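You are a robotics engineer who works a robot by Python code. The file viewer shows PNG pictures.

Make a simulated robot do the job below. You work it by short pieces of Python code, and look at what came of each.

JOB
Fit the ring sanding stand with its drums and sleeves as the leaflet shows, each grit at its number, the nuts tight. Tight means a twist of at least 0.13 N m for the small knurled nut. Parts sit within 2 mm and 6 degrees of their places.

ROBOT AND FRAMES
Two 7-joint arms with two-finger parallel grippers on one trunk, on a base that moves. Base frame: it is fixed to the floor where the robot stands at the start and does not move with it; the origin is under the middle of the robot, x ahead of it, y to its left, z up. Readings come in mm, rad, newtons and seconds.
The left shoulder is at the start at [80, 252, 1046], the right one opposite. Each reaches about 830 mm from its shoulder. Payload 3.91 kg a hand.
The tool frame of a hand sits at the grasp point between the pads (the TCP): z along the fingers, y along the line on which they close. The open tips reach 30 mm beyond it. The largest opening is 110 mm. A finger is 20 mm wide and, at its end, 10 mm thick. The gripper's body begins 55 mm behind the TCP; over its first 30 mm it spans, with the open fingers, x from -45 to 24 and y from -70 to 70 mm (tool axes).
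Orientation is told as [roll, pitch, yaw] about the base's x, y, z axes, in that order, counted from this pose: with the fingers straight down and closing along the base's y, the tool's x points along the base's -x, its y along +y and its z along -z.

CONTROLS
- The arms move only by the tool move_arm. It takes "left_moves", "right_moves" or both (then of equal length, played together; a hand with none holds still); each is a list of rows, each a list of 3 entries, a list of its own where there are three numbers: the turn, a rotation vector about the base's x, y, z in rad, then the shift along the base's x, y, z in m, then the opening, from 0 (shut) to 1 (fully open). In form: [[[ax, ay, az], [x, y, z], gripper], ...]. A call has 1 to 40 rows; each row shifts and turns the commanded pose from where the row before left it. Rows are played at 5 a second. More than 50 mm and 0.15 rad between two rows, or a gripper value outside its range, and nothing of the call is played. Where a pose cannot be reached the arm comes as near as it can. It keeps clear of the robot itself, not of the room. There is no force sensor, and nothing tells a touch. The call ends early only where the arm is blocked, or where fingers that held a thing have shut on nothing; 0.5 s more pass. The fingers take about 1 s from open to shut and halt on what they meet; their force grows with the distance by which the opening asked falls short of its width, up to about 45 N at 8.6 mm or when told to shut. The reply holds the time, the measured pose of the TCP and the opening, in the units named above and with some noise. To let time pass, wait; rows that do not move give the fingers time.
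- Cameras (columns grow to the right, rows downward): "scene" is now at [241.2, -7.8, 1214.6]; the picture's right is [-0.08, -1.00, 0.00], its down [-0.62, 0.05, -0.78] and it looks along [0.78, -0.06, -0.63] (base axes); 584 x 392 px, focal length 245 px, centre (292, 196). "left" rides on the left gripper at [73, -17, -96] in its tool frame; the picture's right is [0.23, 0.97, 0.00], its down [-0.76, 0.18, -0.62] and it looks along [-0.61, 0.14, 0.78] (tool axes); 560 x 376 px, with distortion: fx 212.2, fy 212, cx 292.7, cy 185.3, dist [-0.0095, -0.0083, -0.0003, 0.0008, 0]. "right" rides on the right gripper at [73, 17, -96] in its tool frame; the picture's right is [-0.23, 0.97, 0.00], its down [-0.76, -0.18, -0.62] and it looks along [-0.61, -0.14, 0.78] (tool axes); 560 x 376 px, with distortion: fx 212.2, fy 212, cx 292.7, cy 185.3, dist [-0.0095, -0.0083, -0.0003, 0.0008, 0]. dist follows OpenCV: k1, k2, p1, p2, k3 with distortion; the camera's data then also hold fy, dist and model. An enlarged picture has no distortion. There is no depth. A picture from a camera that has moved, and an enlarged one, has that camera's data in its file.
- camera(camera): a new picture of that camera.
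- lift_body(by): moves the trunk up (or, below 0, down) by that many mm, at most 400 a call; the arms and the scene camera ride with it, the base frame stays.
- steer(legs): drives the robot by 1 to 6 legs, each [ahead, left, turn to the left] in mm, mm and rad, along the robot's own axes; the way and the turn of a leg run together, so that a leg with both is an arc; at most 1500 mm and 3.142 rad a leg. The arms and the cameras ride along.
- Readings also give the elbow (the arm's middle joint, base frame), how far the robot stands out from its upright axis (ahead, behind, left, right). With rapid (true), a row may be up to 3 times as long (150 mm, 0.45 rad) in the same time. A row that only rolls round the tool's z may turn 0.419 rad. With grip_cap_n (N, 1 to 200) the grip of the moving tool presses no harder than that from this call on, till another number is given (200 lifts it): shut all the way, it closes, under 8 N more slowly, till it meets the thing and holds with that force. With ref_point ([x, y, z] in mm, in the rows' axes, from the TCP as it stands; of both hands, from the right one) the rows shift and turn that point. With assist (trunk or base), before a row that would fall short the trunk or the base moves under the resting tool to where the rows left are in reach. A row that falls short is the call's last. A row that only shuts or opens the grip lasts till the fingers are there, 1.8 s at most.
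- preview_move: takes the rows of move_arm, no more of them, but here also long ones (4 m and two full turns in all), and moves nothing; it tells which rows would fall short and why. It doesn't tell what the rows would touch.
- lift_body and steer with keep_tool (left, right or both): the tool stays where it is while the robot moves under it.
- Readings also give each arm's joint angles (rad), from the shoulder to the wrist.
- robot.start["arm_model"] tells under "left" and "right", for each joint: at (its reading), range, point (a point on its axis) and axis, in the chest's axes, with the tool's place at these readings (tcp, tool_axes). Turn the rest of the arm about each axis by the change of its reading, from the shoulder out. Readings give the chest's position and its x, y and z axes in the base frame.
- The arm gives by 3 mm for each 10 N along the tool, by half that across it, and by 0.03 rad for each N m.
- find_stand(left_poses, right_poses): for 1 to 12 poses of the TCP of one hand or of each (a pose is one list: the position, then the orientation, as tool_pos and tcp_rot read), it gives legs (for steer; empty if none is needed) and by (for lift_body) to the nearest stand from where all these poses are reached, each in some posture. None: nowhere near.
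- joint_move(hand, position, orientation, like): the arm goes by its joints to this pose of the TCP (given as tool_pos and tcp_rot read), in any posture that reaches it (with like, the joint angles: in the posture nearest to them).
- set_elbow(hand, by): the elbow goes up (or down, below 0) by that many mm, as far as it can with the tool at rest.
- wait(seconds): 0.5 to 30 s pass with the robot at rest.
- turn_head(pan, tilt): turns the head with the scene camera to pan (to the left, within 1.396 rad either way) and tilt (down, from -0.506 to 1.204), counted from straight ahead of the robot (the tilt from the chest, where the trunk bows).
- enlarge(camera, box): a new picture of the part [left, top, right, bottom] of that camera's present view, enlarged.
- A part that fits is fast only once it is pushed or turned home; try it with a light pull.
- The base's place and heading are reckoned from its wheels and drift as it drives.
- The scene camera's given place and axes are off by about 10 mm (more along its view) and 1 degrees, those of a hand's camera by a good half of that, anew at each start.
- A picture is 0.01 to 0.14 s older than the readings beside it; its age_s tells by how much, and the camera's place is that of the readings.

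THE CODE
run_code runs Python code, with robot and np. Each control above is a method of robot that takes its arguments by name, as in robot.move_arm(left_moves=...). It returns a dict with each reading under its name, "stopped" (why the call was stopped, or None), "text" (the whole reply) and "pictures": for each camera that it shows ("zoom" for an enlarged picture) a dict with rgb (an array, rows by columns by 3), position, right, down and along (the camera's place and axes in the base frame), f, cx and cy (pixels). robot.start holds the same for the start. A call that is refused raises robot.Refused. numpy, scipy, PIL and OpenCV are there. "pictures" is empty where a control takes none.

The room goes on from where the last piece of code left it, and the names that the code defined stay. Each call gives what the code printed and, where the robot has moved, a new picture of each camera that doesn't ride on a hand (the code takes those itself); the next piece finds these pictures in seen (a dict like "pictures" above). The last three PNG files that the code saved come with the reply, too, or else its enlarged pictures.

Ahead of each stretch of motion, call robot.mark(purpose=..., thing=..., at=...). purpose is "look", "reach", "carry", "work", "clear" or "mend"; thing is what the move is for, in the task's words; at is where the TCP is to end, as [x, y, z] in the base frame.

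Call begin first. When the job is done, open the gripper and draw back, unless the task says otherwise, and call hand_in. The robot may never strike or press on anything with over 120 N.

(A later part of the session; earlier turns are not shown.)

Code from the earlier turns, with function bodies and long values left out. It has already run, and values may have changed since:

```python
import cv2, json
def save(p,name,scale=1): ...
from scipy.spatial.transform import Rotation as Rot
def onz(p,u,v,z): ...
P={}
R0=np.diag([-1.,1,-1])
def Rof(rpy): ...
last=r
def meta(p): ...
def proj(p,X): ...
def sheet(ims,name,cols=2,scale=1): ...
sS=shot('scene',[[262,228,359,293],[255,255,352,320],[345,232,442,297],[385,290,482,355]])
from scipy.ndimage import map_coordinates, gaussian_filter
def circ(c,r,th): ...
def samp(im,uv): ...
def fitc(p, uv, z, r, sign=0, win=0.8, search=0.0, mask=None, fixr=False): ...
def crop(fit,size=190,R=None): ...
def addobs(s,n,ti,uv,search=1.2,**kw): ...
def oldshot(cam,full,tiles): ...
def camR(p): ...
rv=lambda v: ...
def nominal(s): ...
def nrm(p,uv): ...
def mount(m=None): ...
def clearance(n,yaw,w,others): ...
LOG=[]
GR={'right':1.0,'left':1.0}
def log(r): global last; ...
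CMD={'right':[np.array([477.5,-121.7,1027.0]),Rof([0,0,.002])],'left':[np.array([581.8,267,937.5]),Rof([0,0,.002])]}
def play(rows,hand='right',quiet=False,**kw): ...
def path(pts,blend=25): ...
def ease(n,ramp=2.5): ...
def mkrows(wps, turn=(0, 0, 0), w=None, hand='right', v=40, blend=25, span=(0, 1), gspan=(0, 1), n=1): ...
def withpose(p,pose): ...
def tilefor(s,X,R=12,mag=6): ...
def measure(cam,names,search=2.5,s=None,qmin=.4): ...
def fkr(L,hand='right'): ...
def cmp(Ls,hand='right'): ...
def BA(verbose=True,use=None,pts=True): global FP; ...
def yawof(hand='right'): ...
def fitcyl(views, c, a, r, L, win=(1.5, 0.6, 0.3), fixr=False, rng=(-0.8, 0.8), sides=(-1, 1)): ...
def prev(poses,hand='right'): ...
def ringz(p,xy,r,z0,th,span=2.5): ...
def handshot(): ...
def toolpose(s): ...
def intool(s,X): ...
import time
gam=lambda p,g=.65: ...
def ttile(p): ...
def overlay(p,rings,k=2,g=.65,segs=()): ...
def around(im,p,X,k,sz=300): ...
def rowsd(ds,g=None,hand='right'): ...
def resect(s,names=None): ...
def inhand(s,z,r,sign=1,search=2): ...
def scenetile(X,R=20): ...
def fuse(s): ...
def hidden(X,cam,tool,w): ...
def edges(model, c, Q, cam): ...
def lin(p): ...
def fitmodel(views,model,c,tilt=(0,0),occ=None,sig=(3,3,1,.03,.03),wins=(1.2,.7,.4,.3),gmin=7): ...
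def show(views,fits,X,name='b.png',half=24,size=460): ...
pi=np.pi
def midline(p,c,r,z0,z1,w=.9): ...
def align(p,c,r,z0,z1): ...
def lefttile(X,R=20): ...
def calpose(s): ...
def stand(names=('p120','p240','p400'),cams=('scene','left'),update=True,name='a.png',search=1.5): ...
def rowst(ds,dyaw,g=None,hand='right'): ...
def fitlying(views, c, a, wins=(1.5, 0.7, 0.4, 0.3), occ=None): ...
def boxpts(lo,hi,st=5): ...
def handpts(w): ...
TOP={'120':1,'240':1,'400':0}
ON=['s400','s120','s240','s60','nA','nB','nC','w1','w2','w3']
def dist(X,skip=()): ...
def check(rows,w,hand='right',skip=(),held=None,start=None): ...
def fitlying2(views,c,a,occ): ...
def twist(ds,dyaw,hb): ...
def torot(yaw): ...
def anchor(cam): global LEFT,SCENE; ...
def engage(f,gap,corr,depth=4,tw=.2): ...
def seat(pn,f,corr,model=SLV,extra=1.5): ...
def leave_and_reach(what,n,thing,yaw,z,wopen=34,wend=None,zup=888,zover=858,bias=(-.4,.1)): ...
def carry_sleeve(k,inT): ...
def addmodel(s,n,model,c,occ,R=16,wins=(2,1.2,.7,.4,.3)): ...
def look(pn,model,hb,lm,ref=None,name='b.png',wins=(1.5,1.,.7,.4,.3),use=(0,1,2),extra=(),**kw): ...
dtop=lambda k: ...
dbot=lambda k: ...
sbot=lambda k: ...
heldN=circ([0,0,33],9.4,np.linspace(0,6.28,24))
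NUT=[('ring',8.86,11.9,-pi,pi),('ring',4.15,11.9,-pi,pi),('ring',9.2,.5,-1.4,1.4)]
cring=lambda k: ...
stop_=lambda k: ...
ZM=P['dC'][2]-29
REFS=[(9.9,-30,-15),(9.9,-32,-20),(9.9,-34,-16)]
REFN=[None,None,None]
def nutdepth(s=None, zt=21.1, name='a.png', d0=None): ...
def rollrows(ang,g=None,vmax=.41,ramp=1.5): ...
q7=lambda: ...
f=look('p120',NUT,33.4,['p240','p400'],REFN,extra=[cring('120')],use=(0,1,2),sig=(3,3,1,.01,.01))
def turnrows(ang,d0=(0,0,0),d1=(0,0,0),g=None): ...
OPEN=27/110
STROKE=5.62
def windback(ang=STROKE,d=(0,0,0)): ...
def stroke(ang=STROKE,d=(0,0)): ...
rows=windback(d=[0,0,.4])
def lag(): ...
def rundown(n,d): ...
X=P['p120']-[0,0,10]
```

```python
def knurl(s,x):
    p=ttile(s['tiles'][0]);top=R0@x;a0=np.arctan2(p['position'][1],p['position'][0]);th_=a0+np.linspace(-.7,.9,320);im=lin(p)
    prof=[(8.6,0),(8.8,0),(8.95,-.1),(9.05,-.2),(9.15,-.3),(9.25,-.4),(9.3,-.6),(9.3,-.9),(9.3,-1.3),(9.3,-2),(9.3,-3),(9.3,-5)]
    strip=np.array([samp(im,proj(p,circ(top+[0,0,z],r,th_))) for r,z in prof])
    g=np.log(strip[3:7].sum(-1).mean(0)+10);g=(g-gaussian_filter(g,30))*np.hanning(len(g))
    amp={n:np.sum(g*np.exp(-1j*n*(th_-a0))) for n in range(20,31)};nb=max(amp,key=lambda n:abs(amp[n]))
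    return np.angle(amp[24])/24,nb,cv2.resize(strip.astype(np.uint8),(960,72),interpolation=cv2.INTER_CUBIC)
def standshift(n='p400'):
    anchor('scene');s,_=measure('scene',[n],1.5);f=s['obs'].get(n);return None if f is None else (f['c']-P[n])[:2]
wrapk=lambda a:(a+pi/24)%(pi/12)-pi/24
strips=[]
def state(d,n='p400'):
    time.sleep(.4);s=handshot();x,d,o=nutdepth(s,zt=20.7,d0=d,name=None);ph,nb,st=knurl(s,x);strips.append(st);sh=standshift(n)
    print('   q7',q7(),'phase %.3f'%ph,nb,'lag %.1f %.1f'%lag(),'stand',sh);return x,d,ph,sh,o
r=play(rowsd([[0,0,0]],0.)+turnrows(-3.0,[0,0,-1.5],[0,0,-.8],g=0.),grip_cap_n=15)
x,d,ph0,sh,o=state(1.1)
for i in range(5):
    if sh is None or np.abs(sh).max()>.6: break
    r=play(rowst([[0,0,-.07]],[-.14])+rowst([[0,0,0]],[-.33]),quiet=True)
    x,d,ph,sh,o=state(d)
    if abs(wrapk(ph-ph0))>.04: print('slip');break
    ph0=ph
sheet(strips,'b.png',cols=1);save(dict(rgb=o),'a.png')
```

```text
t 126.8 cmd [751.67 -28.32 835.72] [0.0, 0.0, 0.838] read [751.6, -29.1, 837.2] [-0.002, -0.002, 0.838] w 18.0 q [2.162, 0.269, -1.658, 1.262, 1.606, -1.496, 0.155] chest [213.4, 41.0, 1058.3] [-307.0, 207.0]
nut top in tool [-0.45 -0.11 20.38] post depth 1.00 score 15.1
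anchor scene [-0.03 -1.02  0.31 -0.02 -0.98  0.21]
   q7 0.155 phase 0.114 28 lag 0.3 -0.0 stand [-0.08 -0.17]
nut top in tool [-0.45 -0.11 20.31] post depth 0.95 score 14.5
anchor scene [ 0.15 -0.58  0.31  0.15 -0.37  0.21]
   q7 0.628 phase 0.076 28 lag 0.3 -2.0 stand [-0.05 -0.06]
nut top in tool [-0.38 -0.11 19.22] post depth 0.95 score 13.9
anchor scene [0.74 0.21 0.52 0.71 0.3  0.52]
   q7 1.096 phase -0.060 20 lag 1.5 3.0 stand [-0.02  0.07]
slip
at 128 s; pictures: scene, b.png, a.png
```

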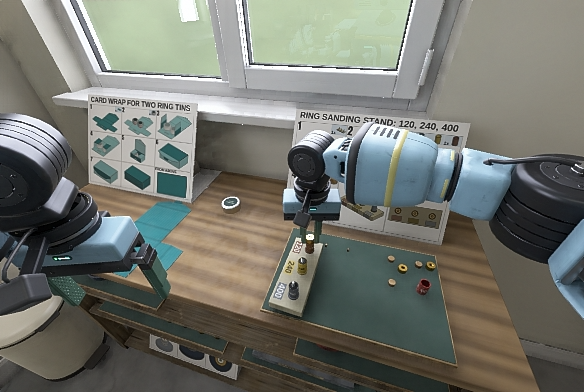

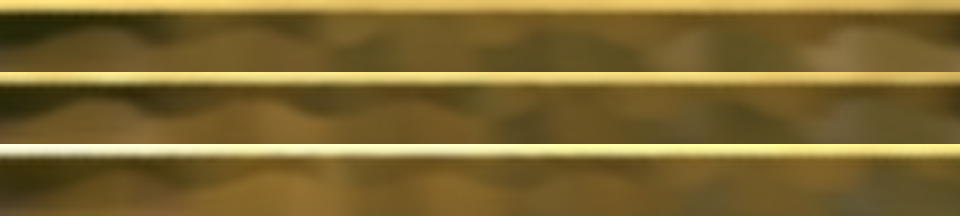

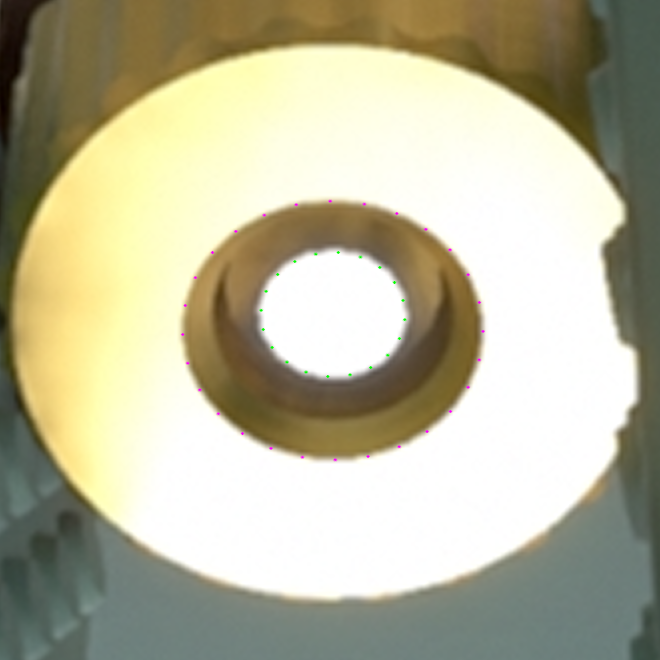

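```python
r=play(rowsd([[0,0,0]],0.)+rowst([[0,0,.4],[0,0,0]],[-.06,-.06]),grip_cap_n=45)
x,d,ph,sh,o=state(d);cmp(LOG[-5:])
sheet(strips,'b.png',cols=1);save(dict(rgb=o),'a.png')
```

```text
t 129.3 cmd [751.67 -28.32 835.98] [0.0, 0.0, -0.222] read [751.3, -29.2, 835.0] [-0.004, -0.002, -0.21] w 17.0 q [2.176, 0.267, -1.676, 1.264, 1.62, -1.487, 1.208] chest [213.5, 40.0, 1055.5] [-307.0, 207.0]
nut top in tool [-0.41 -0.12 19.26] post depth 0.95 score 14.2
anchor scene [0.79 0.01 0.62 0.55 0.18 0.41]
   q7 1.208 phase -0.100 30 lag 9.9 12.0 stand [-0.09  0.14]
123.7 fk-cmd [ 1.22 -0.68 -3.16] [-3.45  2.96  5.72] read-cmd [ 0.23 -1.88 -1.52] [-0.52  2.17  8.18]
126.8 fk-cmd [ 0.43 -1.47 -1.86] [-2.4   0.24  0.31] read-cmd [-0.07 -0.78  1.48] [ 0.15 -2.82 -0.  ]
127.7 fk-cmd [-0.05 -0.43 -0.88] [-2.67 -0.87  0.33] read-cmd [-0.27 -0.58  1.45] [-2.66 -4.24 -2.01]
128.5 fk-cmd [ 0.26 -1.26 -0.6 ] [-5.29 -1.84  1.48] read-cmd [-0.37 -0.88 -0.58] [-3.09 -0.69  3.  ]
129.3 fk-cmd [ 0.26 -0.97 -0.48] [-4.62 -2.    9.86] read-cmd [-0.37 -0.88 -0.98] [-4.34 -1.1  12.  ]
at 129 s; pictures: scene, b.png, a.png
```

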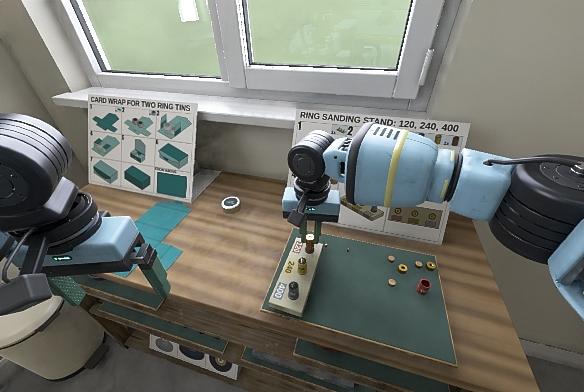

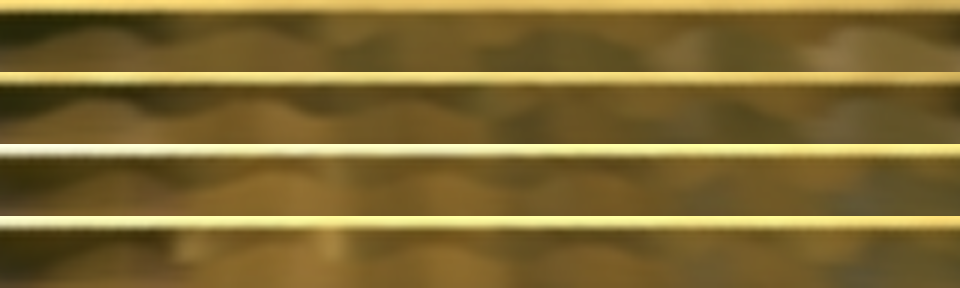

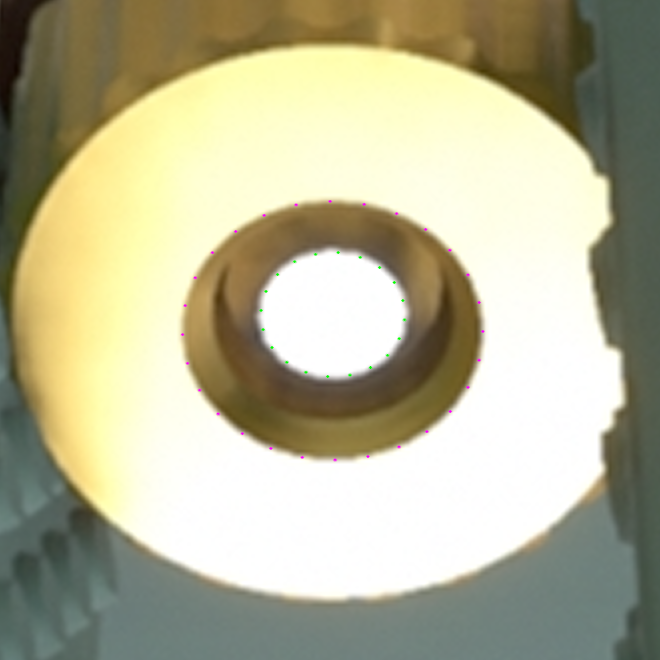

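```python
def pull(what,d,n='p400'):
    c=CMD['right'][0];robot.mark(purpose='work',thing='light pull on the '+what,at=[c[0],c[1],c[2]+2])
    play(rowst([[0,0,1],[0,0,1]],[.005,.005]));return state(d,n)
x,d1,ph,sh,o=pull('nut on the 120 post',d)
assert abs(d1-d)<.2
TOP['120']=3
def leave_and_reach(what,n,thing,dyaw,z,wopen=30,zup=870,zover=835,bias=(-.4,.5)):
    c=CMD['right'][0].copy();g=np.r_[P[n][:2]+bias,z]
    robot.mark(purpose='clear',thing=what,at=c.tolist())
    r=play(rowsd([[0,0,0]],wopen/110),quiet=True);print(r['right_gripper_width'])
    assert r['right_gripper_width']>wopen-3
    rows=mkrows([np.r_[c[:2],zup],np.r_[g[:2],zover],g],[0,0,dyaw],v=40,blend=25,span=(.05,.88));check(rows,wopen)
    robot.mark(purpose='reach',thing=thing,at=g.tolist())
    r=play(rows);time.sleep(.6)
leave_and_reach('nut on the 120 post','nB','second nut',.9-yawof(),ZM+33.9,zup=878)
s,ims=measure('right',['w3','s60','w1'],2,handshot())
ntop=lambda n:('t'+n,[('ring',8.86,0,-pi,pi),('ring',4.15,0,-pi,pi)],P[n]+[0,0,1])
for n in('nB','nC'): addmodel(s,*ntop(n),(toolpose(s),30))
t,R=resect(s);print(intool(s,P['tnB']));sheet(ims,'lm.png',cols=7)
save(s['full'],'c.png',1.5);anchor('scene');anchor('left');stand(('p240','p400'),update=False,name='lm.png')
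X=P['p120']-[0,0,15];sheet([gam(scenetile(X)),gam(lefttile(X,28))],'b.png',cols=2,scale=1.3)
```

```text
t 130.1 cmd [751.67 -28.32 837.98] [0.0, 0.0, -0.212] read [751.3, -29.2, 835.0] [-0.003, -0.004, -0.213] w 17.0 q [2.176, 0.267, -1.676, 1.265, 1.618, -1.487, 1.211] chest [213.7, 40.0, 1055.5] [-307.0, 207.0]
nut top in tool [-0.42 -0.12 19.28] post depth 0.95 score 14.3
anchor scene [0.79 0.01 0.62 0.55 0.18 0.41]
   q7 1.211 phase -0.101 30 lag -2.0 -1.0 stand [-0.14  0.15]
30.2
11 rows; nearest: [((3.9, 10), ('finger', 'mat')), ((4.9, 0), ('finger', 'p120')), ((5.1, 9), ('finger', 'nB')), ((11.7, 9), ('finger', 'w2')), ((12.8, 9), ('finger', 'w3')), ((12.8, 10), ('finger', 'w1'))]
t 134.1 cmd [ 690.54 -232.41  784.14] [0.0, 0.0, 0.9] read [690.9, -234.1, 782.6] [-0.002, -0.005, 0.904] w 30.2 q [2.094, 0.86, -1.719, 1.71, 1.504, -1.386, -0.042] chest [213.4, 40.4, 1058.2] [-307.0, 207.0]
tnB [ 0.42 -0.43 -0.  ] {(0, 0): (111, -0.04), (0, 1): (52, -0.02)}
tnC [ 0.19  0.02 -0.  ] {(0, 0): (111, -0.06), (0, 1): (52, -0.02)}
resect 5 max res 1.8 tool [ 690.03 -233.98  782.8 ] -cmd [-0.51 -1.58 -1.34] [ -3.06  -3.27 903.38]
[-1.34  0.02 20.64]
anchor scene [-0.33 -1.41  0.21 -0.14 -1.44  0.21]
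anchor left [ 0.64 -0.29  0.96]
scene p240 [-0.23 -0.2   0.  ] r 2.06 q 0.98
scene p400 [-0.04 -0.19  0.  ] r 2.09 q 0.99
left p240 [-0.05 -0.12  0.  ] r 2.06 q 0.91
left p400 [-0.07 -0.05  0.  ] r 2.05 q 0.86
stand moved [-0.1  -0.17 -1.13]
at 134 s; pictures: scene, c.png, lm.png, b.png
```

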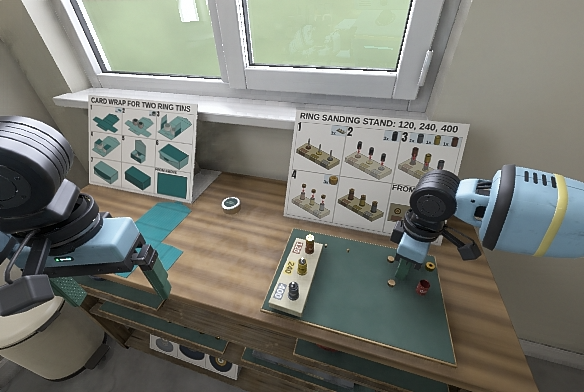

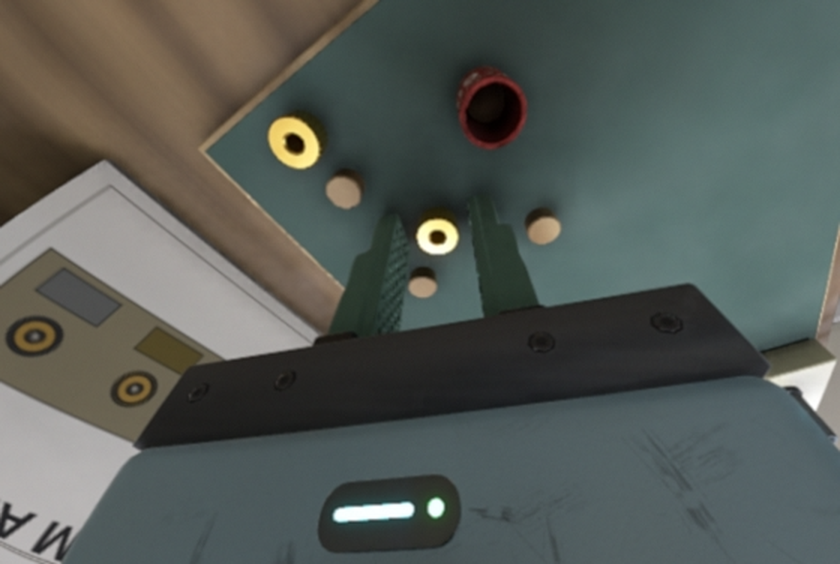

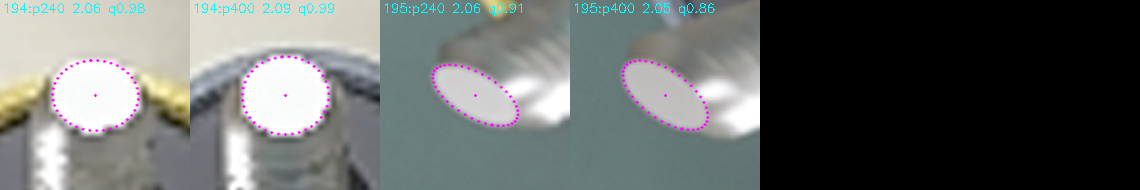

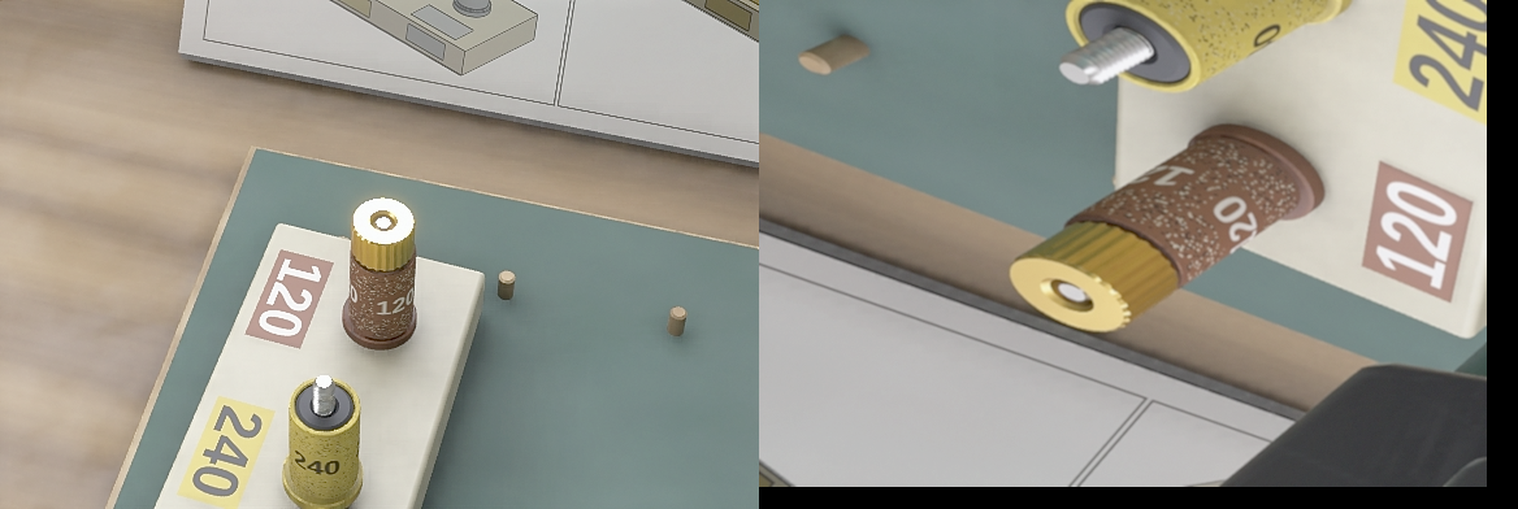

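```python
r=play(rowsd([[.35,.45,.2],[.3,.35,.2]],24/110));time.sleep(.5)
s,ims=measure('right',['w3','s60','w1'],2,handshot())
for n in('nB','nC'): addmodel(s,*ntop(n),(toolpose(s),24))
t,R=resect(s);xin=intool(s,P['tnB']);print(xin)
def carry_nut(n,k,xin,yaw_end):
    r=play(rowsd([[0,0,0]],0.),grip_cap_n=25);assert 16.5<r['right_gripper_width']<19
    ON.remove(n);c=CMD['right'][0].copy();g=np.r_[P['p'+k][:2]+[-.5,.7]-(Rof([0,0,yaw_end])@[xin[0],0,0])[:2]*.6,P['p'+k][2]+xin[2]+11.9+4.5]
    rows=mkrows([np.r_[c[:2],872],np.r_[g[:2],880],g],[0,0,yaw_end-yawof()],v=38,blend=35,span=(.03,.95));check(rows,19,held=heldN)
    pv=robot.preview_move(right_moves=rows+[[[0,0,-5.6],[0,0,0],0]])['text'];print(pv);assert pv.startswith('every')
    check([[[0,0,-.4],[0,0,0],0]]*14,28,start=(np.r_[g[:2],837],Rof([0,0,yaw_end])))
    robot.mark(purpose='carry',thing='nut onto the %s post'%k,at=[g[0],g[1],842]);play(rows)
if np.abs(xin[:2]).max()<.7:
    carry_nut('nB','240',xin,4.0)
    f=look('p240',NUT,[xin[0],0,xin[2]+11.9],['g1','p120'],REFS,extra=[cring('240')],use=(0,1),sig=(3,3,1,.01,.01),lmshow=1);cmp(LOG[-1:]);save(f['s']['full'],'c.png',1.5)
```

```text
t 135.0 cmd [ 691.19 -231.61  784.54] [0.0, 0.0, 0.9] read [691.7, -233.0, 782.9] [-0.002, -0.005, 0.903] w 23.9 q [2.096, 0.857, -1.717, 1.705, 1.506, -1.388, -0.042] chest [213.4, 40.4, 1058.2] [-307.0, 207.0]
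tnB [-0.35  0.22 -0.  ] {(0, 0): (111, -0.03), (0, 1): (52, -0.02)}
tnC [-0.52  0.58 -0.  ] {(0, 0): (111, -0.06), (0, 1): (52, -0.01)}
resect 5 max res 1.4 tool [ 691.5  -233.38  783.83] -cmd [ 0.31 -1.77 -0.71] [ -2.83  -3.5  902.88]
[ 0.06  0.8  21.66]
at 135 s; pictures: scene, 744_zoom.png, 745_zoom.png, 746_zoom.png
```

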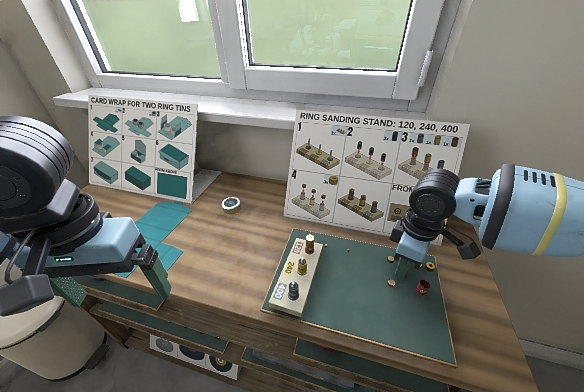

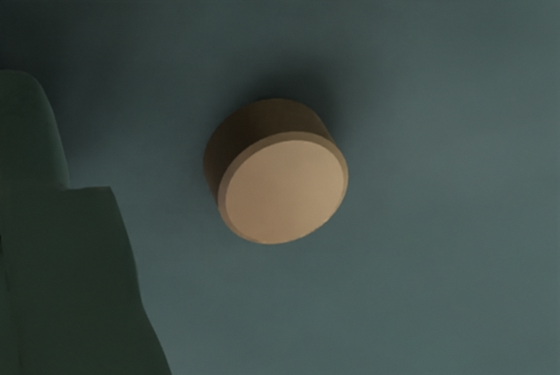

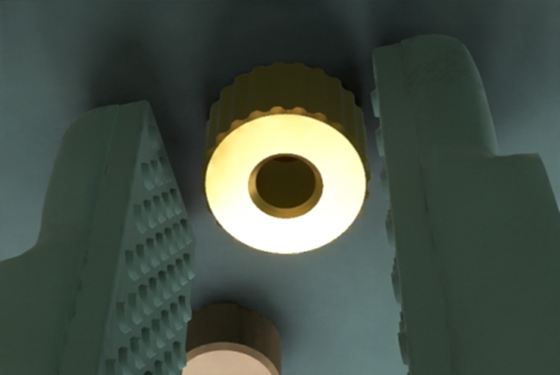

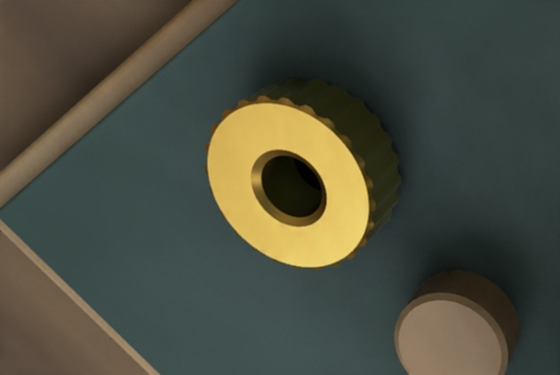

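```python
carry_nut('nB','240',xin,4.0)
f=look('p240',NUT,np.array([xin[0],0,xin[2]+11.9]),['g1','g2','p120'],REFS,extra=[cring('240')],use=(0,1),sig=(3,3,1,.01,.01),lmshow=1);cmp(LOG[-1:]);save(f['s']['full'],'c.png',1.5)
```

```text
t 135.9 cmd [ 691.19 -231.61  784.54] [0.0, 0.0, 0.9] read [691.6, -233.0, 782.9] [-0.002, -0.005, 0.903] w 17.6 q [2.096, 0.857, -1.717, 1.705, 1.506, -1.388, -0.042] chest [213.4, 40.4, 1058.2] [-307.0, 207.0]
25 rows; nearest: [((2.7, 0), ('held', 'mat')), ((5.6, 24), ('held', 'p240')), ((5.7, 0), ('finger', 'mat')), ((6.1, 24), ('finger', 'p240')), ((10.0, 1), ('finger', 'w2')), ((14.7, 0), ('finger', 'w1'))]
every row is in reach
14 rows; nearest: [((3.1, 0), ('finger', 'p240')), ((19.6, 6), ('finger', 'p120')), ((20.0, 0), ('finger', 'p400')), ((36.0, 0), ('finger', 'stand')), ((56.8, 0), ('finger', 'mat')), ((75.0, 0), ('body', 'p120'))]
t 141.3 cmd [696.56  -4.87 853.13] [0.0, 0.0, -2.283] read [697.7, -6.2, 851.5] [-0.004, 0.003, -2.283] w 17.6 q [2.178, 0.305, -1.618, 1.501, 1.6, -1.531, -2.803] chest [214.1, 39.8, 1056.0] [-307.0, 207.0]
anchor scene [0.85 0.16 0.62 0.55 0.18 0.41]
no anchor left
x240 [-0.56 -0.07  0.  ] {(0, 0): (57, 0.01)}
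resect 4 max res 6.8 tool [697.36  -6.03 851.58] -cmd [ 0.8  -1.16 -1.55] [   -0.44     2.76 -2284.96]
align [ 0.31 -0.46 -0.  ] r 10.04
align [-0.03 -0.21  0.  ] r 9.87
align [-0.45 -0.33  0.  ] r 9.85
OFFSET [0.13 0.28 3.01] tilt [  9.58 -10.01] sd [0.15 0.1  0.26] in tool [ 0.4 -0.6 33.5] {(0, 0): (63, -0.01), (0, 1): (47, 0.02), (0, 2): (33, 0.09)}
141.3 fk-cmd [ 1.   -1.12 -0.9 ] [ 2.57 -0.7  -0.06] read-cmd [ 1.14 -1.33 -1.63] [4.88 1.07 0.19]
at 141 s; pictures: scene, lm.png, b.png, c.png
```

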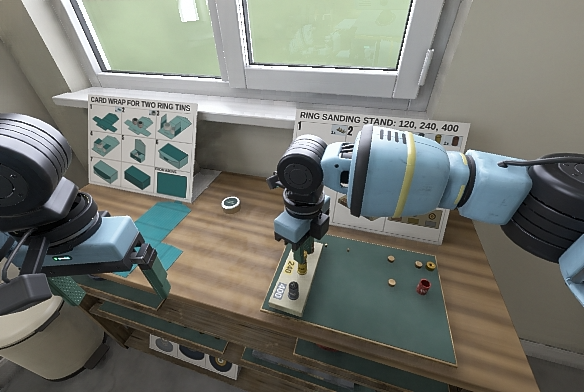

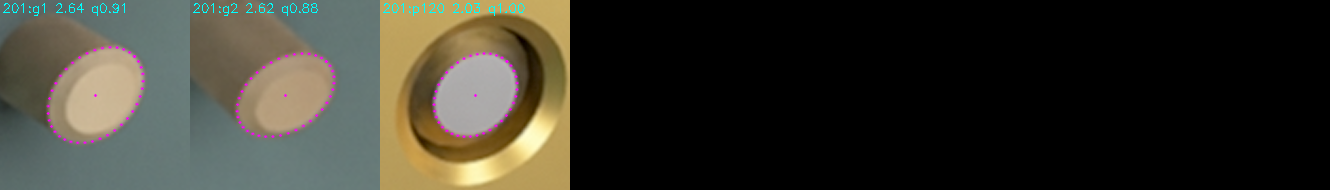

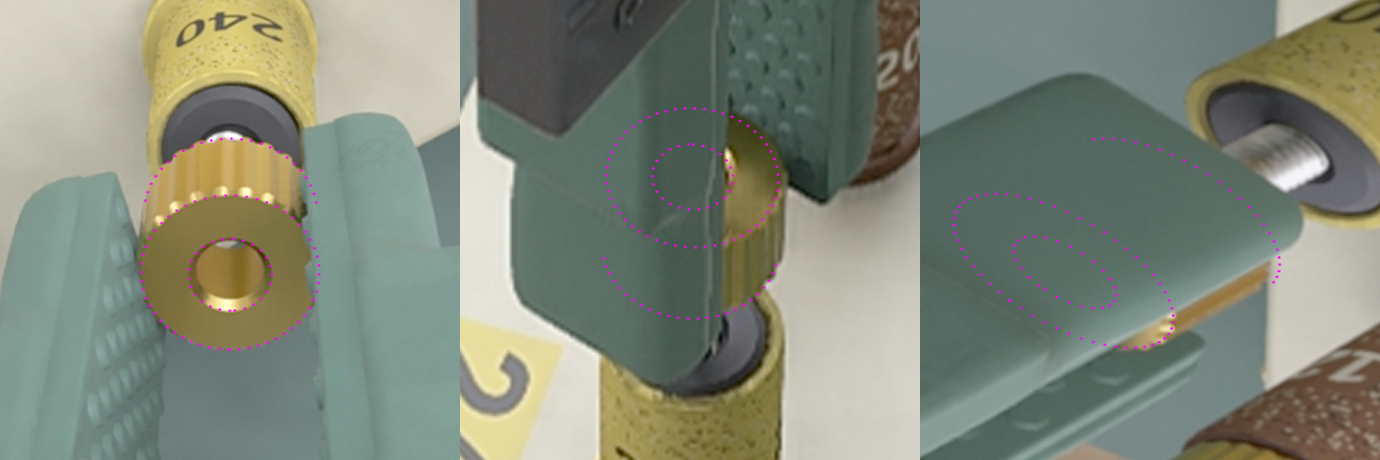

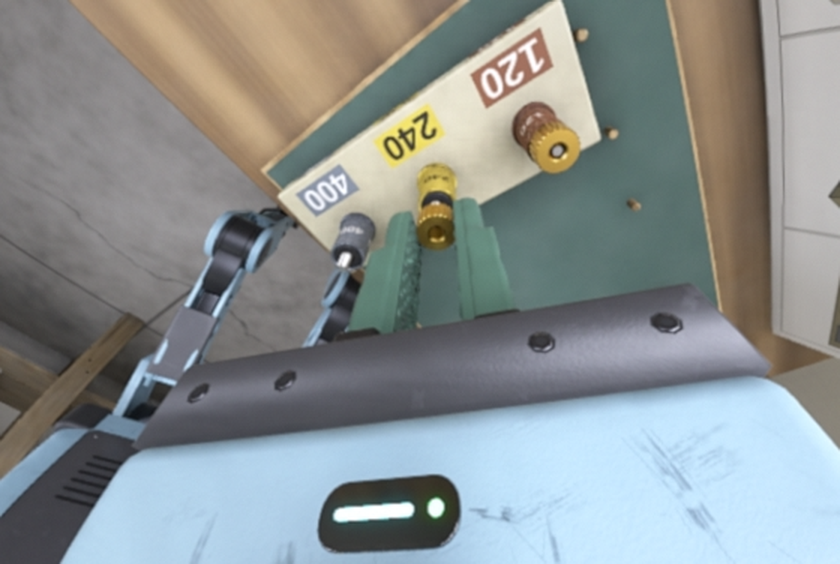

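```python
f=look('p240',NUT,np.array([xin[0],0,xin[2]+11.9]),['g1','g2','p120','p400'],REFN,extra=[cring('120'),cring('400')],use=(0,),sig=(3,3,.3,.005,.005),lmshow=1)
s=f['s'];p=f['V'][0]
g_=fitmodel([p],[('ring',8.17,0,-1.3,1.3)],P['c240']+[0,0,29.3],sig=(3,3,1e-3,1e-5,1e-5));print('sleeve top',g_['c']-P['p240'],g_['res'])
for n,o in s['obs'].items(): print(n,onz(withpose(o['p'],s['pose']),*o['uv'],P[n][2])-P[n])
```

```text
anchor scene [0.68 0.06 0.52 0.55 0.18 0.41]
no anchor left
x120 [-0.06  0.52 -0.  ] {(0, 0): (59, -0.0)}
x400 [-1.24 -0.37 -0.  ] {(0, 0): (48, 0.01)}
resect 6 max res 18.3 tool [697.28  -6.19 851.79] -cmd [ 0.72 -1.32 -1.34] [   -1.58     2.89 -2283.53]
OFFSET [ 0.2  -0.41  3.07] tilt [ 5.41 -4.21] sd [0.11 0.07 0.2 ] in tool [ 0.09 -0.1  33.65] {(0, 0): (63, -0.03), (0, 1): (47, 0.02), (0, 2): (31, 0.05)}
sleeve top [  0.71  -0.15 -12.09] {(0, 0): (40, 0.01)}
g1 [0.04 0.02 0.  ]
g2 [-0.04  0.02  0.  ]
p120 [ 0.01 -0.04  0.  ]
p400 [0.28 0.12 0.  ]
x120 [0.02 0.03 0.  ]
x400 [-1.33 -0.67  0.  ]
at 141 s; pictures: lm.png, b.png
```

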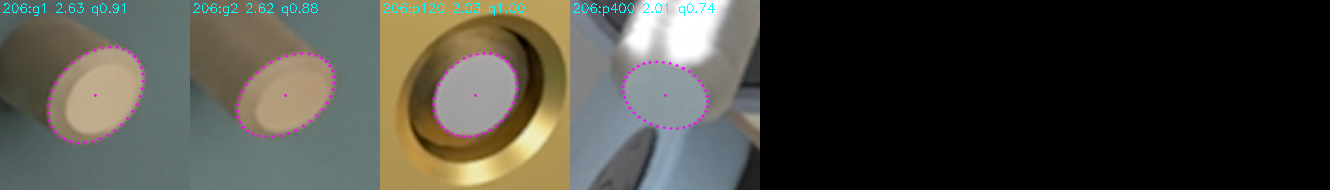

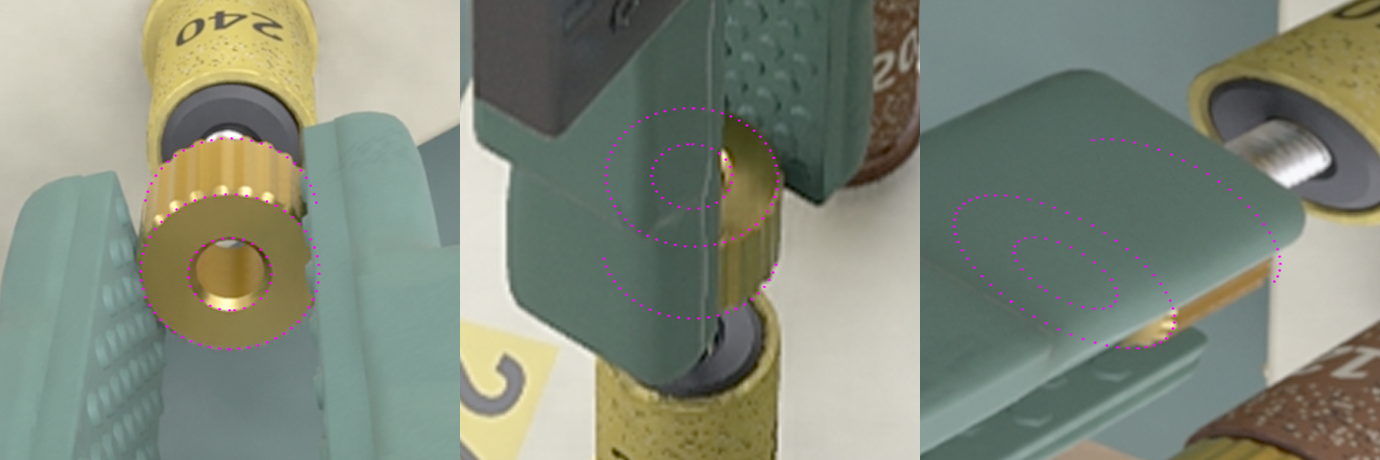

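```python
def start_nut(k,gap,corr):
    c=CMD['right'][0];robot.mark(purpose='work',thing='screw the nut onto the %s post'%k,at=[c[0],c[1],838])
    a=np.r_[corr,0]
    r=play(rowst([a*.6+[0,0,-gap*.45],a*.4+[0,0,-gap*.55],[0,0,-1.2],[0,0,-1.1],[0,0,-1.4],[0,0,-1.8],[0,0,-1.8],[0,0,-1.3]],[0,0,-.04,-.1,-.14,-.14,-.14,-.14]))
    time.sleep(.4);cmp(LOG[-1:]);return nutdepth(zt=21.6)
x,d,_=start_nut('240',3.07,[-.05,.1])
```

```text
t 143.3 cmd [696.51  -4.77 841.46] [0.0, 0.0, -2.983] read [696.2, -6.8, 842.4] [-0.002, 0.002, -2.979] w 17.6 q [2.15, 0.305, -1.62, 1.501, 1.576, -1.518, -2.105] chest [212.3, 41.8, 1057.9] [-307.0, 207.0]
143.3 fk-cmd [ 0.49 -1.   -2.97] [3.97 0.81 2.94] read-cmd [-0.31 -2.03  0.94] [ 2.29 -1.65  4.19]
nut top in tool [ 0.24 -0.1  21.84] post depth 4.90 score 9.8
at 143 s; pictures: scene, a.png
```

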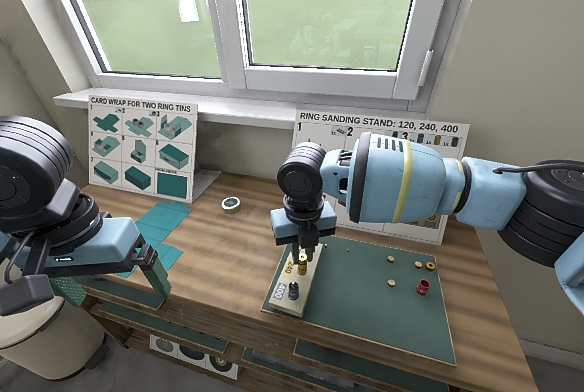

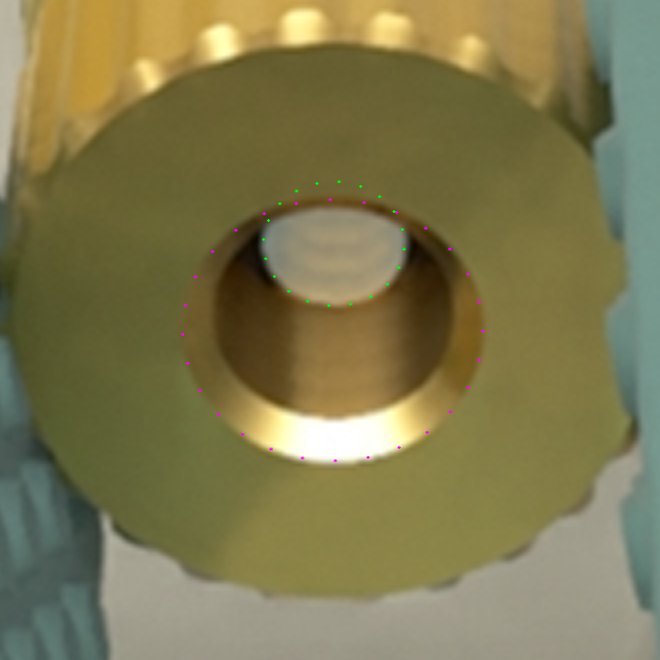

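```python
a=2.79-q7();r=play(turnrows(-a,[0,0,-.5]));print('lag',lag());time.sleep(.3)
x,d1,_=nutdepth(zt=21.6,d0=d-a/2/pi,name=None)
assert abs(d-d1-a/2/pi)<.25
r=play(windback(d=[0,0,.4]));time.sleep(.4)
x,d,_=nutdepth(zt=20.9,d0=d1)
if np.abs(x[:2]).max()<.7 and 19.8<x[2]<22: x,d=rundown(3,d)
```

```text
t 146.4 cmd [696.51  -4.77 840.96] [0.0, -0.0, -1.595] read [696.5, -5.7, 839.3] [0.003, 0.0, -1.597] w 17.6 q [2.192, 0.302, -1.67, 1.503, 1.613, -1.485, 2.796] chest [213.9, 40.7, 1055.4] [-307.0, 207.0]
lag (np.float64(-1.485261610725902), np.float64(-1.9999984999995923))
nut top in tool [ 0.09 -0.07 21.94] post depth 4.15 score 7.6
t 150.3 cmd [696.51  -4.77 841.36] [0.0, 0.0, -2.258] read [696.0, -5.7, 839.4] [-0.003, 0.0, -2.253] w 26.6 q [2.157, 0.305, -1.627, 1.503, 1.583, -1.517, -2.833] chest [213.7, 40.7, 1055.9] [-307.0, 207.0]
nut top in tool [ 0.68  0.21 21.57] post depth 4.15 score 8.5
t 154.5 cmd [696.51  -4.77 840.47] [0.0, -0.0, -1.595] read [696.7, -4.8, 840.0] [-0.003, 0.0, -1.591] w 17.4 q [2.176, 0.3, -1.66, 1.497, 1.604, -1.491, 2.789] chest [214.0, 40.6, 1056.6] [-307.0, 207.0]
lag (np.float64(2.5892090220177684), np.float64(3.9999969999977916))
nut top in tool [ 0.49  0.28 21.29] post depth 3.25 score 8.3
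t 162.7 cmd [696.51  -4.77 839.57] [0.0, -0.0, -1.595] read [696.6, -6.2, 837.3] [-0.003, -0.002, -1.593] w 17.7 q [2.176, 0.298, -1.662, 1.494, 1.604, -1.494, 2.789] chest [213.8, 40.6, 1056.7] [-307.0, 207.0]
lag (np.float64(1.551974479960835), np.float64(1.9969978333343241))
nut top in tool [ 0.09  0.38 21.46] post depth 2.45 score 7.8
t 170.9 cmd [696.51  -4.77 838.68] [0.0, -0.0, -1.595] read [697.4, -4.9, 837.3] [0.003, 0.001, -1.593] w 18.1 q [2.171, 0.304, -1.655, 1.504, 1.593, -1.492, 2.794] chest [214.3, 41.4, 1057.1] [-307.0, 207.0]
lag (np.float64(1.5382571267856775), np.float64(1.9984983333328865))
nut top in tool [ 0.36  0.16 21.2 ] post depth 1.50 score 7.8
at 175 s; pictures: scene, a.png
```

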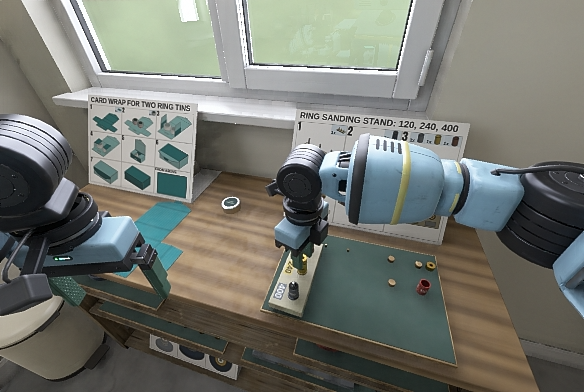

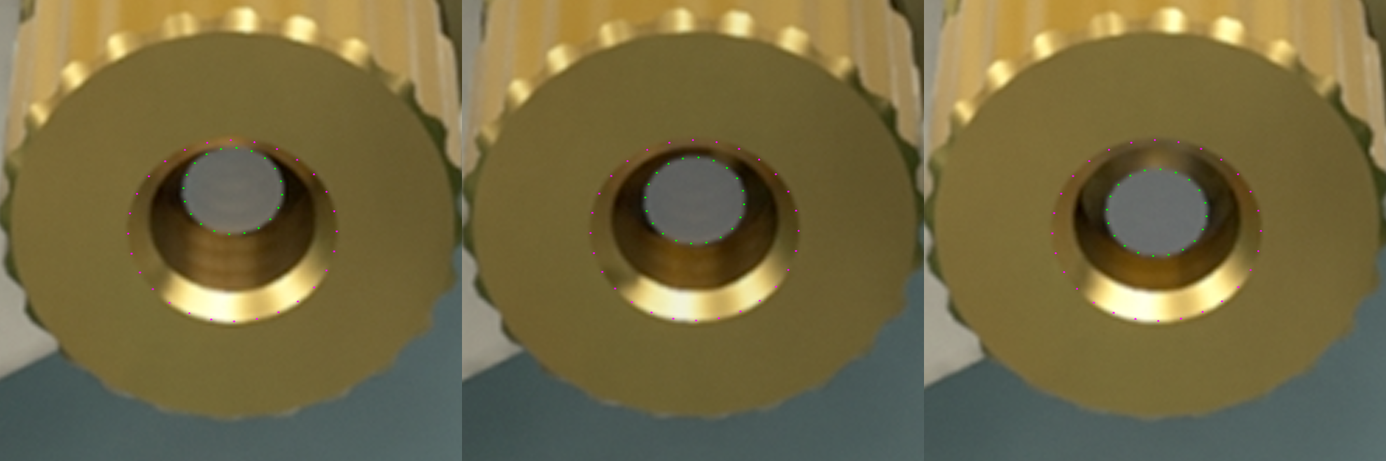

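```python
strips=[]
r=play(rowsd([[0,0,0]],0.)+turnrows(-2.95,[0,0,-.7],g=0.),grip_cap_n=45)
x,d,ph,sh,o=state(1.05)
for i in range(7):
    if (sh is not None and np.abs(sh).max()>.6) or np.mean(lag())>9: break
    r=play(rowst([[0,0,0]]*2,[-.055,-.055]),quiet=True)
    x,d,ph,sh,o=state(d)
sheet(strips,'b.png',cols=1);save(dict(rgb=o),'a.png')
```

```text
t 177.3 cmd [696.51  -4.77 837.98] [0.0, 0.0, 1.075] read [696.6, -5.4, 836.4] [-0.002, -0.006, 1.076] w 17.2 q [2.152, 0.304, -1.634, 1.501, 1.578, -1.504, 0.122] chest [212.2, 41.1, 1058.1] [-307.0, 207.0]
nut top in tool [ 0.11 -0.15 21.61] post depth 0.95 score 15.0
anchor scene [ 0.24 -1.3   0.62  0.25 -1.38  0.52]
   q7 0.122 phase 0.008 29 lag 1.8 1.0 stand [0.12 1.26]
at 177 s; pictures: scene, b.png, a.png
```

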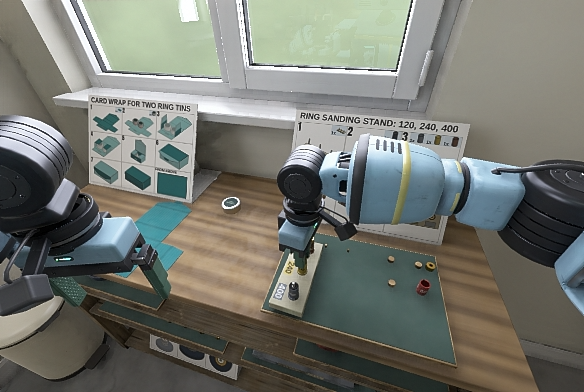

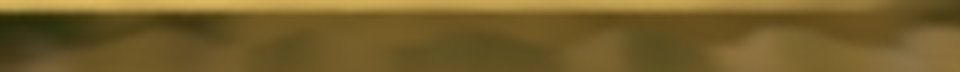

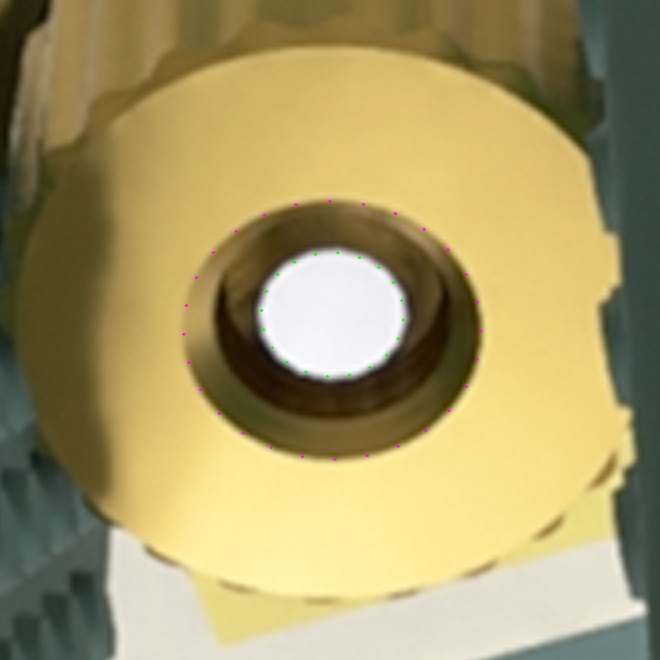

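```python
anchor('scene');anchor('left');stand(('p120','p400'),update=False,name='a.png',search=2.5)
s,ims=measure('right',['p120','p400','g1','g2'],2.5,handshot());print({n:o['c']-P[n] for n,o in s['obs'].items()});sheet(ims,'lm.png',cols=4)
X=P['c400'];tl=scenetile(X);old=withpose(sS['tiles'][1],sS['pose'])
def ortho(p,c,z,R=45,st=.15):
    g=np.arange(-R,R,st);Y=np.stack(np.broadcast_arrays(c[0]-g[:,None],c[1]-g[None,:],z),-1);return samp(lin(p),proj(p,Y))
a_,b_=ortho(old,X,770.8),ortho(tl,X,770.8);b_=b_*a_.mean()/b_.mean()
sheet([np.clip(v,0,255).astype(np.uint8) for v in(a_,b_,128+1.5*(a_-b_))],'b.png',cols=3,scale=.8)
```

```text
anchor scene [ 0.24 -1.3   0.62  0.29 -1.23  0.52]
no anchor left
dropped p120
scene p400 [0.07 1.29 0.  ] r 2.07 q 0.58
dropped p400
left p120 [-0.32 -0.63  0.  ] r 2.10 q 0.96
stand moved [ -0.12   0.33 -16.65]
{'p120': array([-0.18, -0.66,  0.  ]), 'p400': array([ 0.38, -0.63,  0.  ]), 'g1': array([ 0.05, -0.29,  0.  ]), 'g2': array([ 0.04, -0.06,  0.  ])}
at 177 s; pictures: a.png, lm.png, b.png
```

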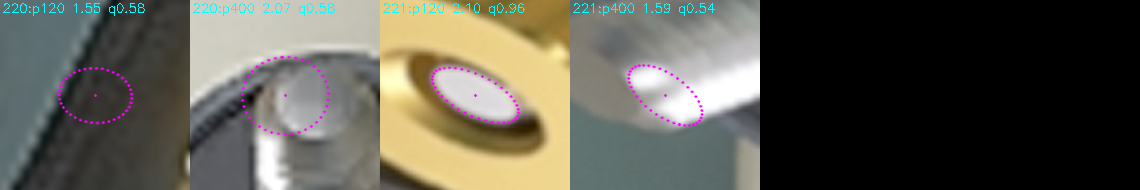

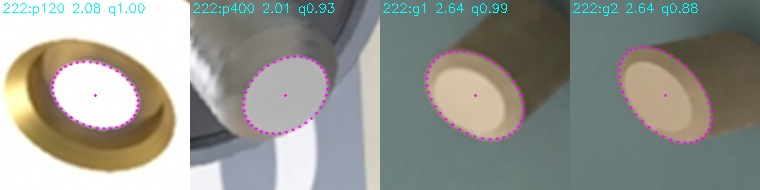

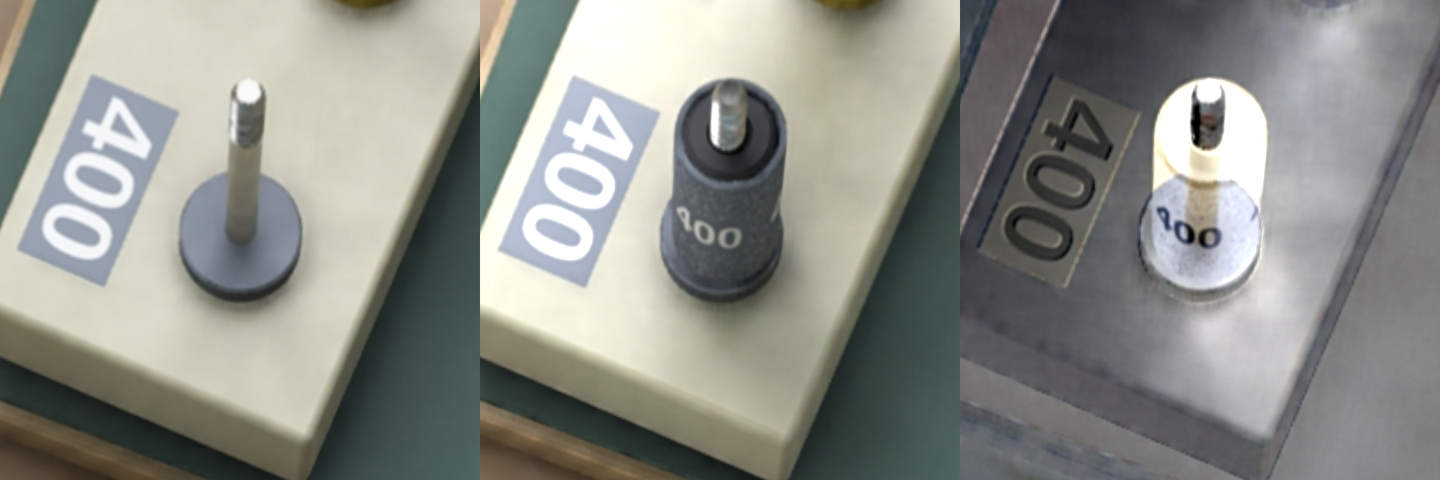

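```python
axs=np.r_[(P['p120']-P['p400'])[:2],0];axs/=np.linalg.norm(axs);nrm_=np.array([-axs[1],axs[0],0])
def standshift(n='p400'):
    anchor('scene');X=P['c'+n[1:]]+nrm_*26;X[2]=770.8;old=withpose(sS['tiles'][1 if n=='p400' else 0],sS['pose'])
    a=ortho(old,X,770.8,9).astype(np.float32);b=ortho(scenetile(X),X,770.8,24).astype(np.float32)
    m=cv2.matchTemplate(b,a,cv2.TM_CCOEFF_NORMED);j,i=np.unravel_index(m.argmax(),m.shape)
    return None if m.max()<.7 else -np.array([j-100,i-100])*.15
print(standshift())
for i in range(6):
    r=play(rowst([[0,0,0]]*2,[-.055,-.055]),quiet=True)
    x,d,ph,sh,o=state(d)
    if sh is None or np.abs(sh).max()>.8 or np.mean(lag())>9: break
sheet(strips,'b.png',cols=1);save(dict(rgb=o),'a.png')
```

```text
anchor scene [ 0.24 -1.3   0.62  0.29 -1.23  0.52]
[-0.15 -0.15]
nut top in tool [ 0.1  -0.16 21.63] post depth 0.95 score 14.7
anchor scene [-0.05 -1.35  0.41  0.02 -1.32  0.31]
   q7 0.237 phase 0.007 29 lag -0.9 -3.0 stand [-0.3  -0.15]
nut top in tool [ 0.1  -0.16 21.61] post depth 0.95 score 14.3
anchor scene [ 0.07 -1.4   0.52  0.13 -1.35  0.41]
   q7 0.337 phase -0.000 28 lag 9.3 10.0 stand [-0.15 -0.15]
at 179 s; pictures: scene, b.png, a.png
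```

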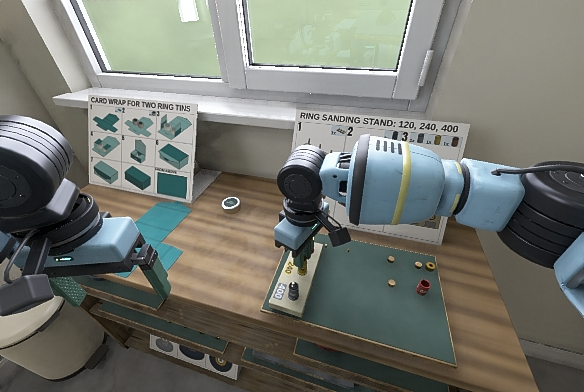

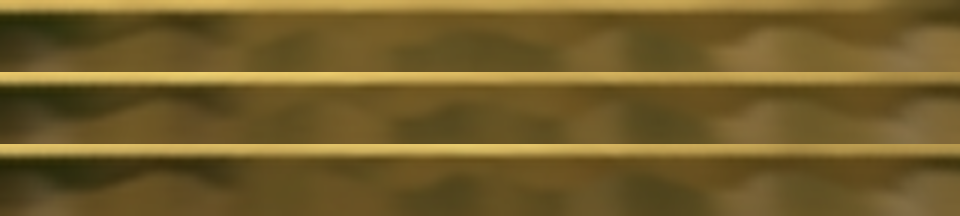

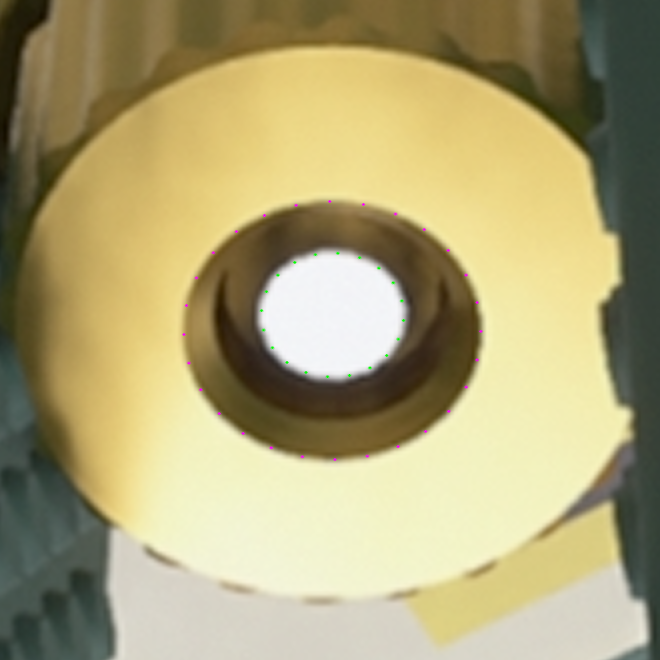

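```python
r=play(rowst([[0,0,0]]*3,[-.05,-.05,0]))
x,d,ph,sh,o=state(d)
sheet(strips,'b.png',cols=1);save(dict(rgb=o),'a.png')
s,ims=measure('right',['p120','p400','g1','g2'],2.5,handshot());t,R=resect(s);print('yaw give by camera',1000*Rot.from_matrix(R@CMD['right'][1].T).as_rotvec())
```

```text
t 179.4 cmd [696.51  -4.77 837.98] [0.0, 0.0, 0.755] read [696.5, -5.4, 836.4] [-0.002, -0.003, 0.762] w 17.2 q [2.159, 0.304, -1.642, 1.504, 1.58, -1.499, 0.443] chest [212.5, 41.2, 1057.8] [-307.0, 207.0]
nut top in tool [ 0.19 -0.14 21.44] post depth 0.90 score 14.7
anchor scene [ 0.52 -1.25  0.82  0.06 -1.17  0.31]
   q7 0.443 phase -0.014 27 lag 3.6 7.0 stand [-0.3 -0.3]
resect 4 max res 2.0 tool [697.19  -5.23 837.03] -cmd [ 0.68 -0.47 -0.95] [ -2.79  -3.12 760.97]
yaw give by camera [ 0.12 -4.18  5.97]
at 179 s; pictures: scene, b.png, a.png
```

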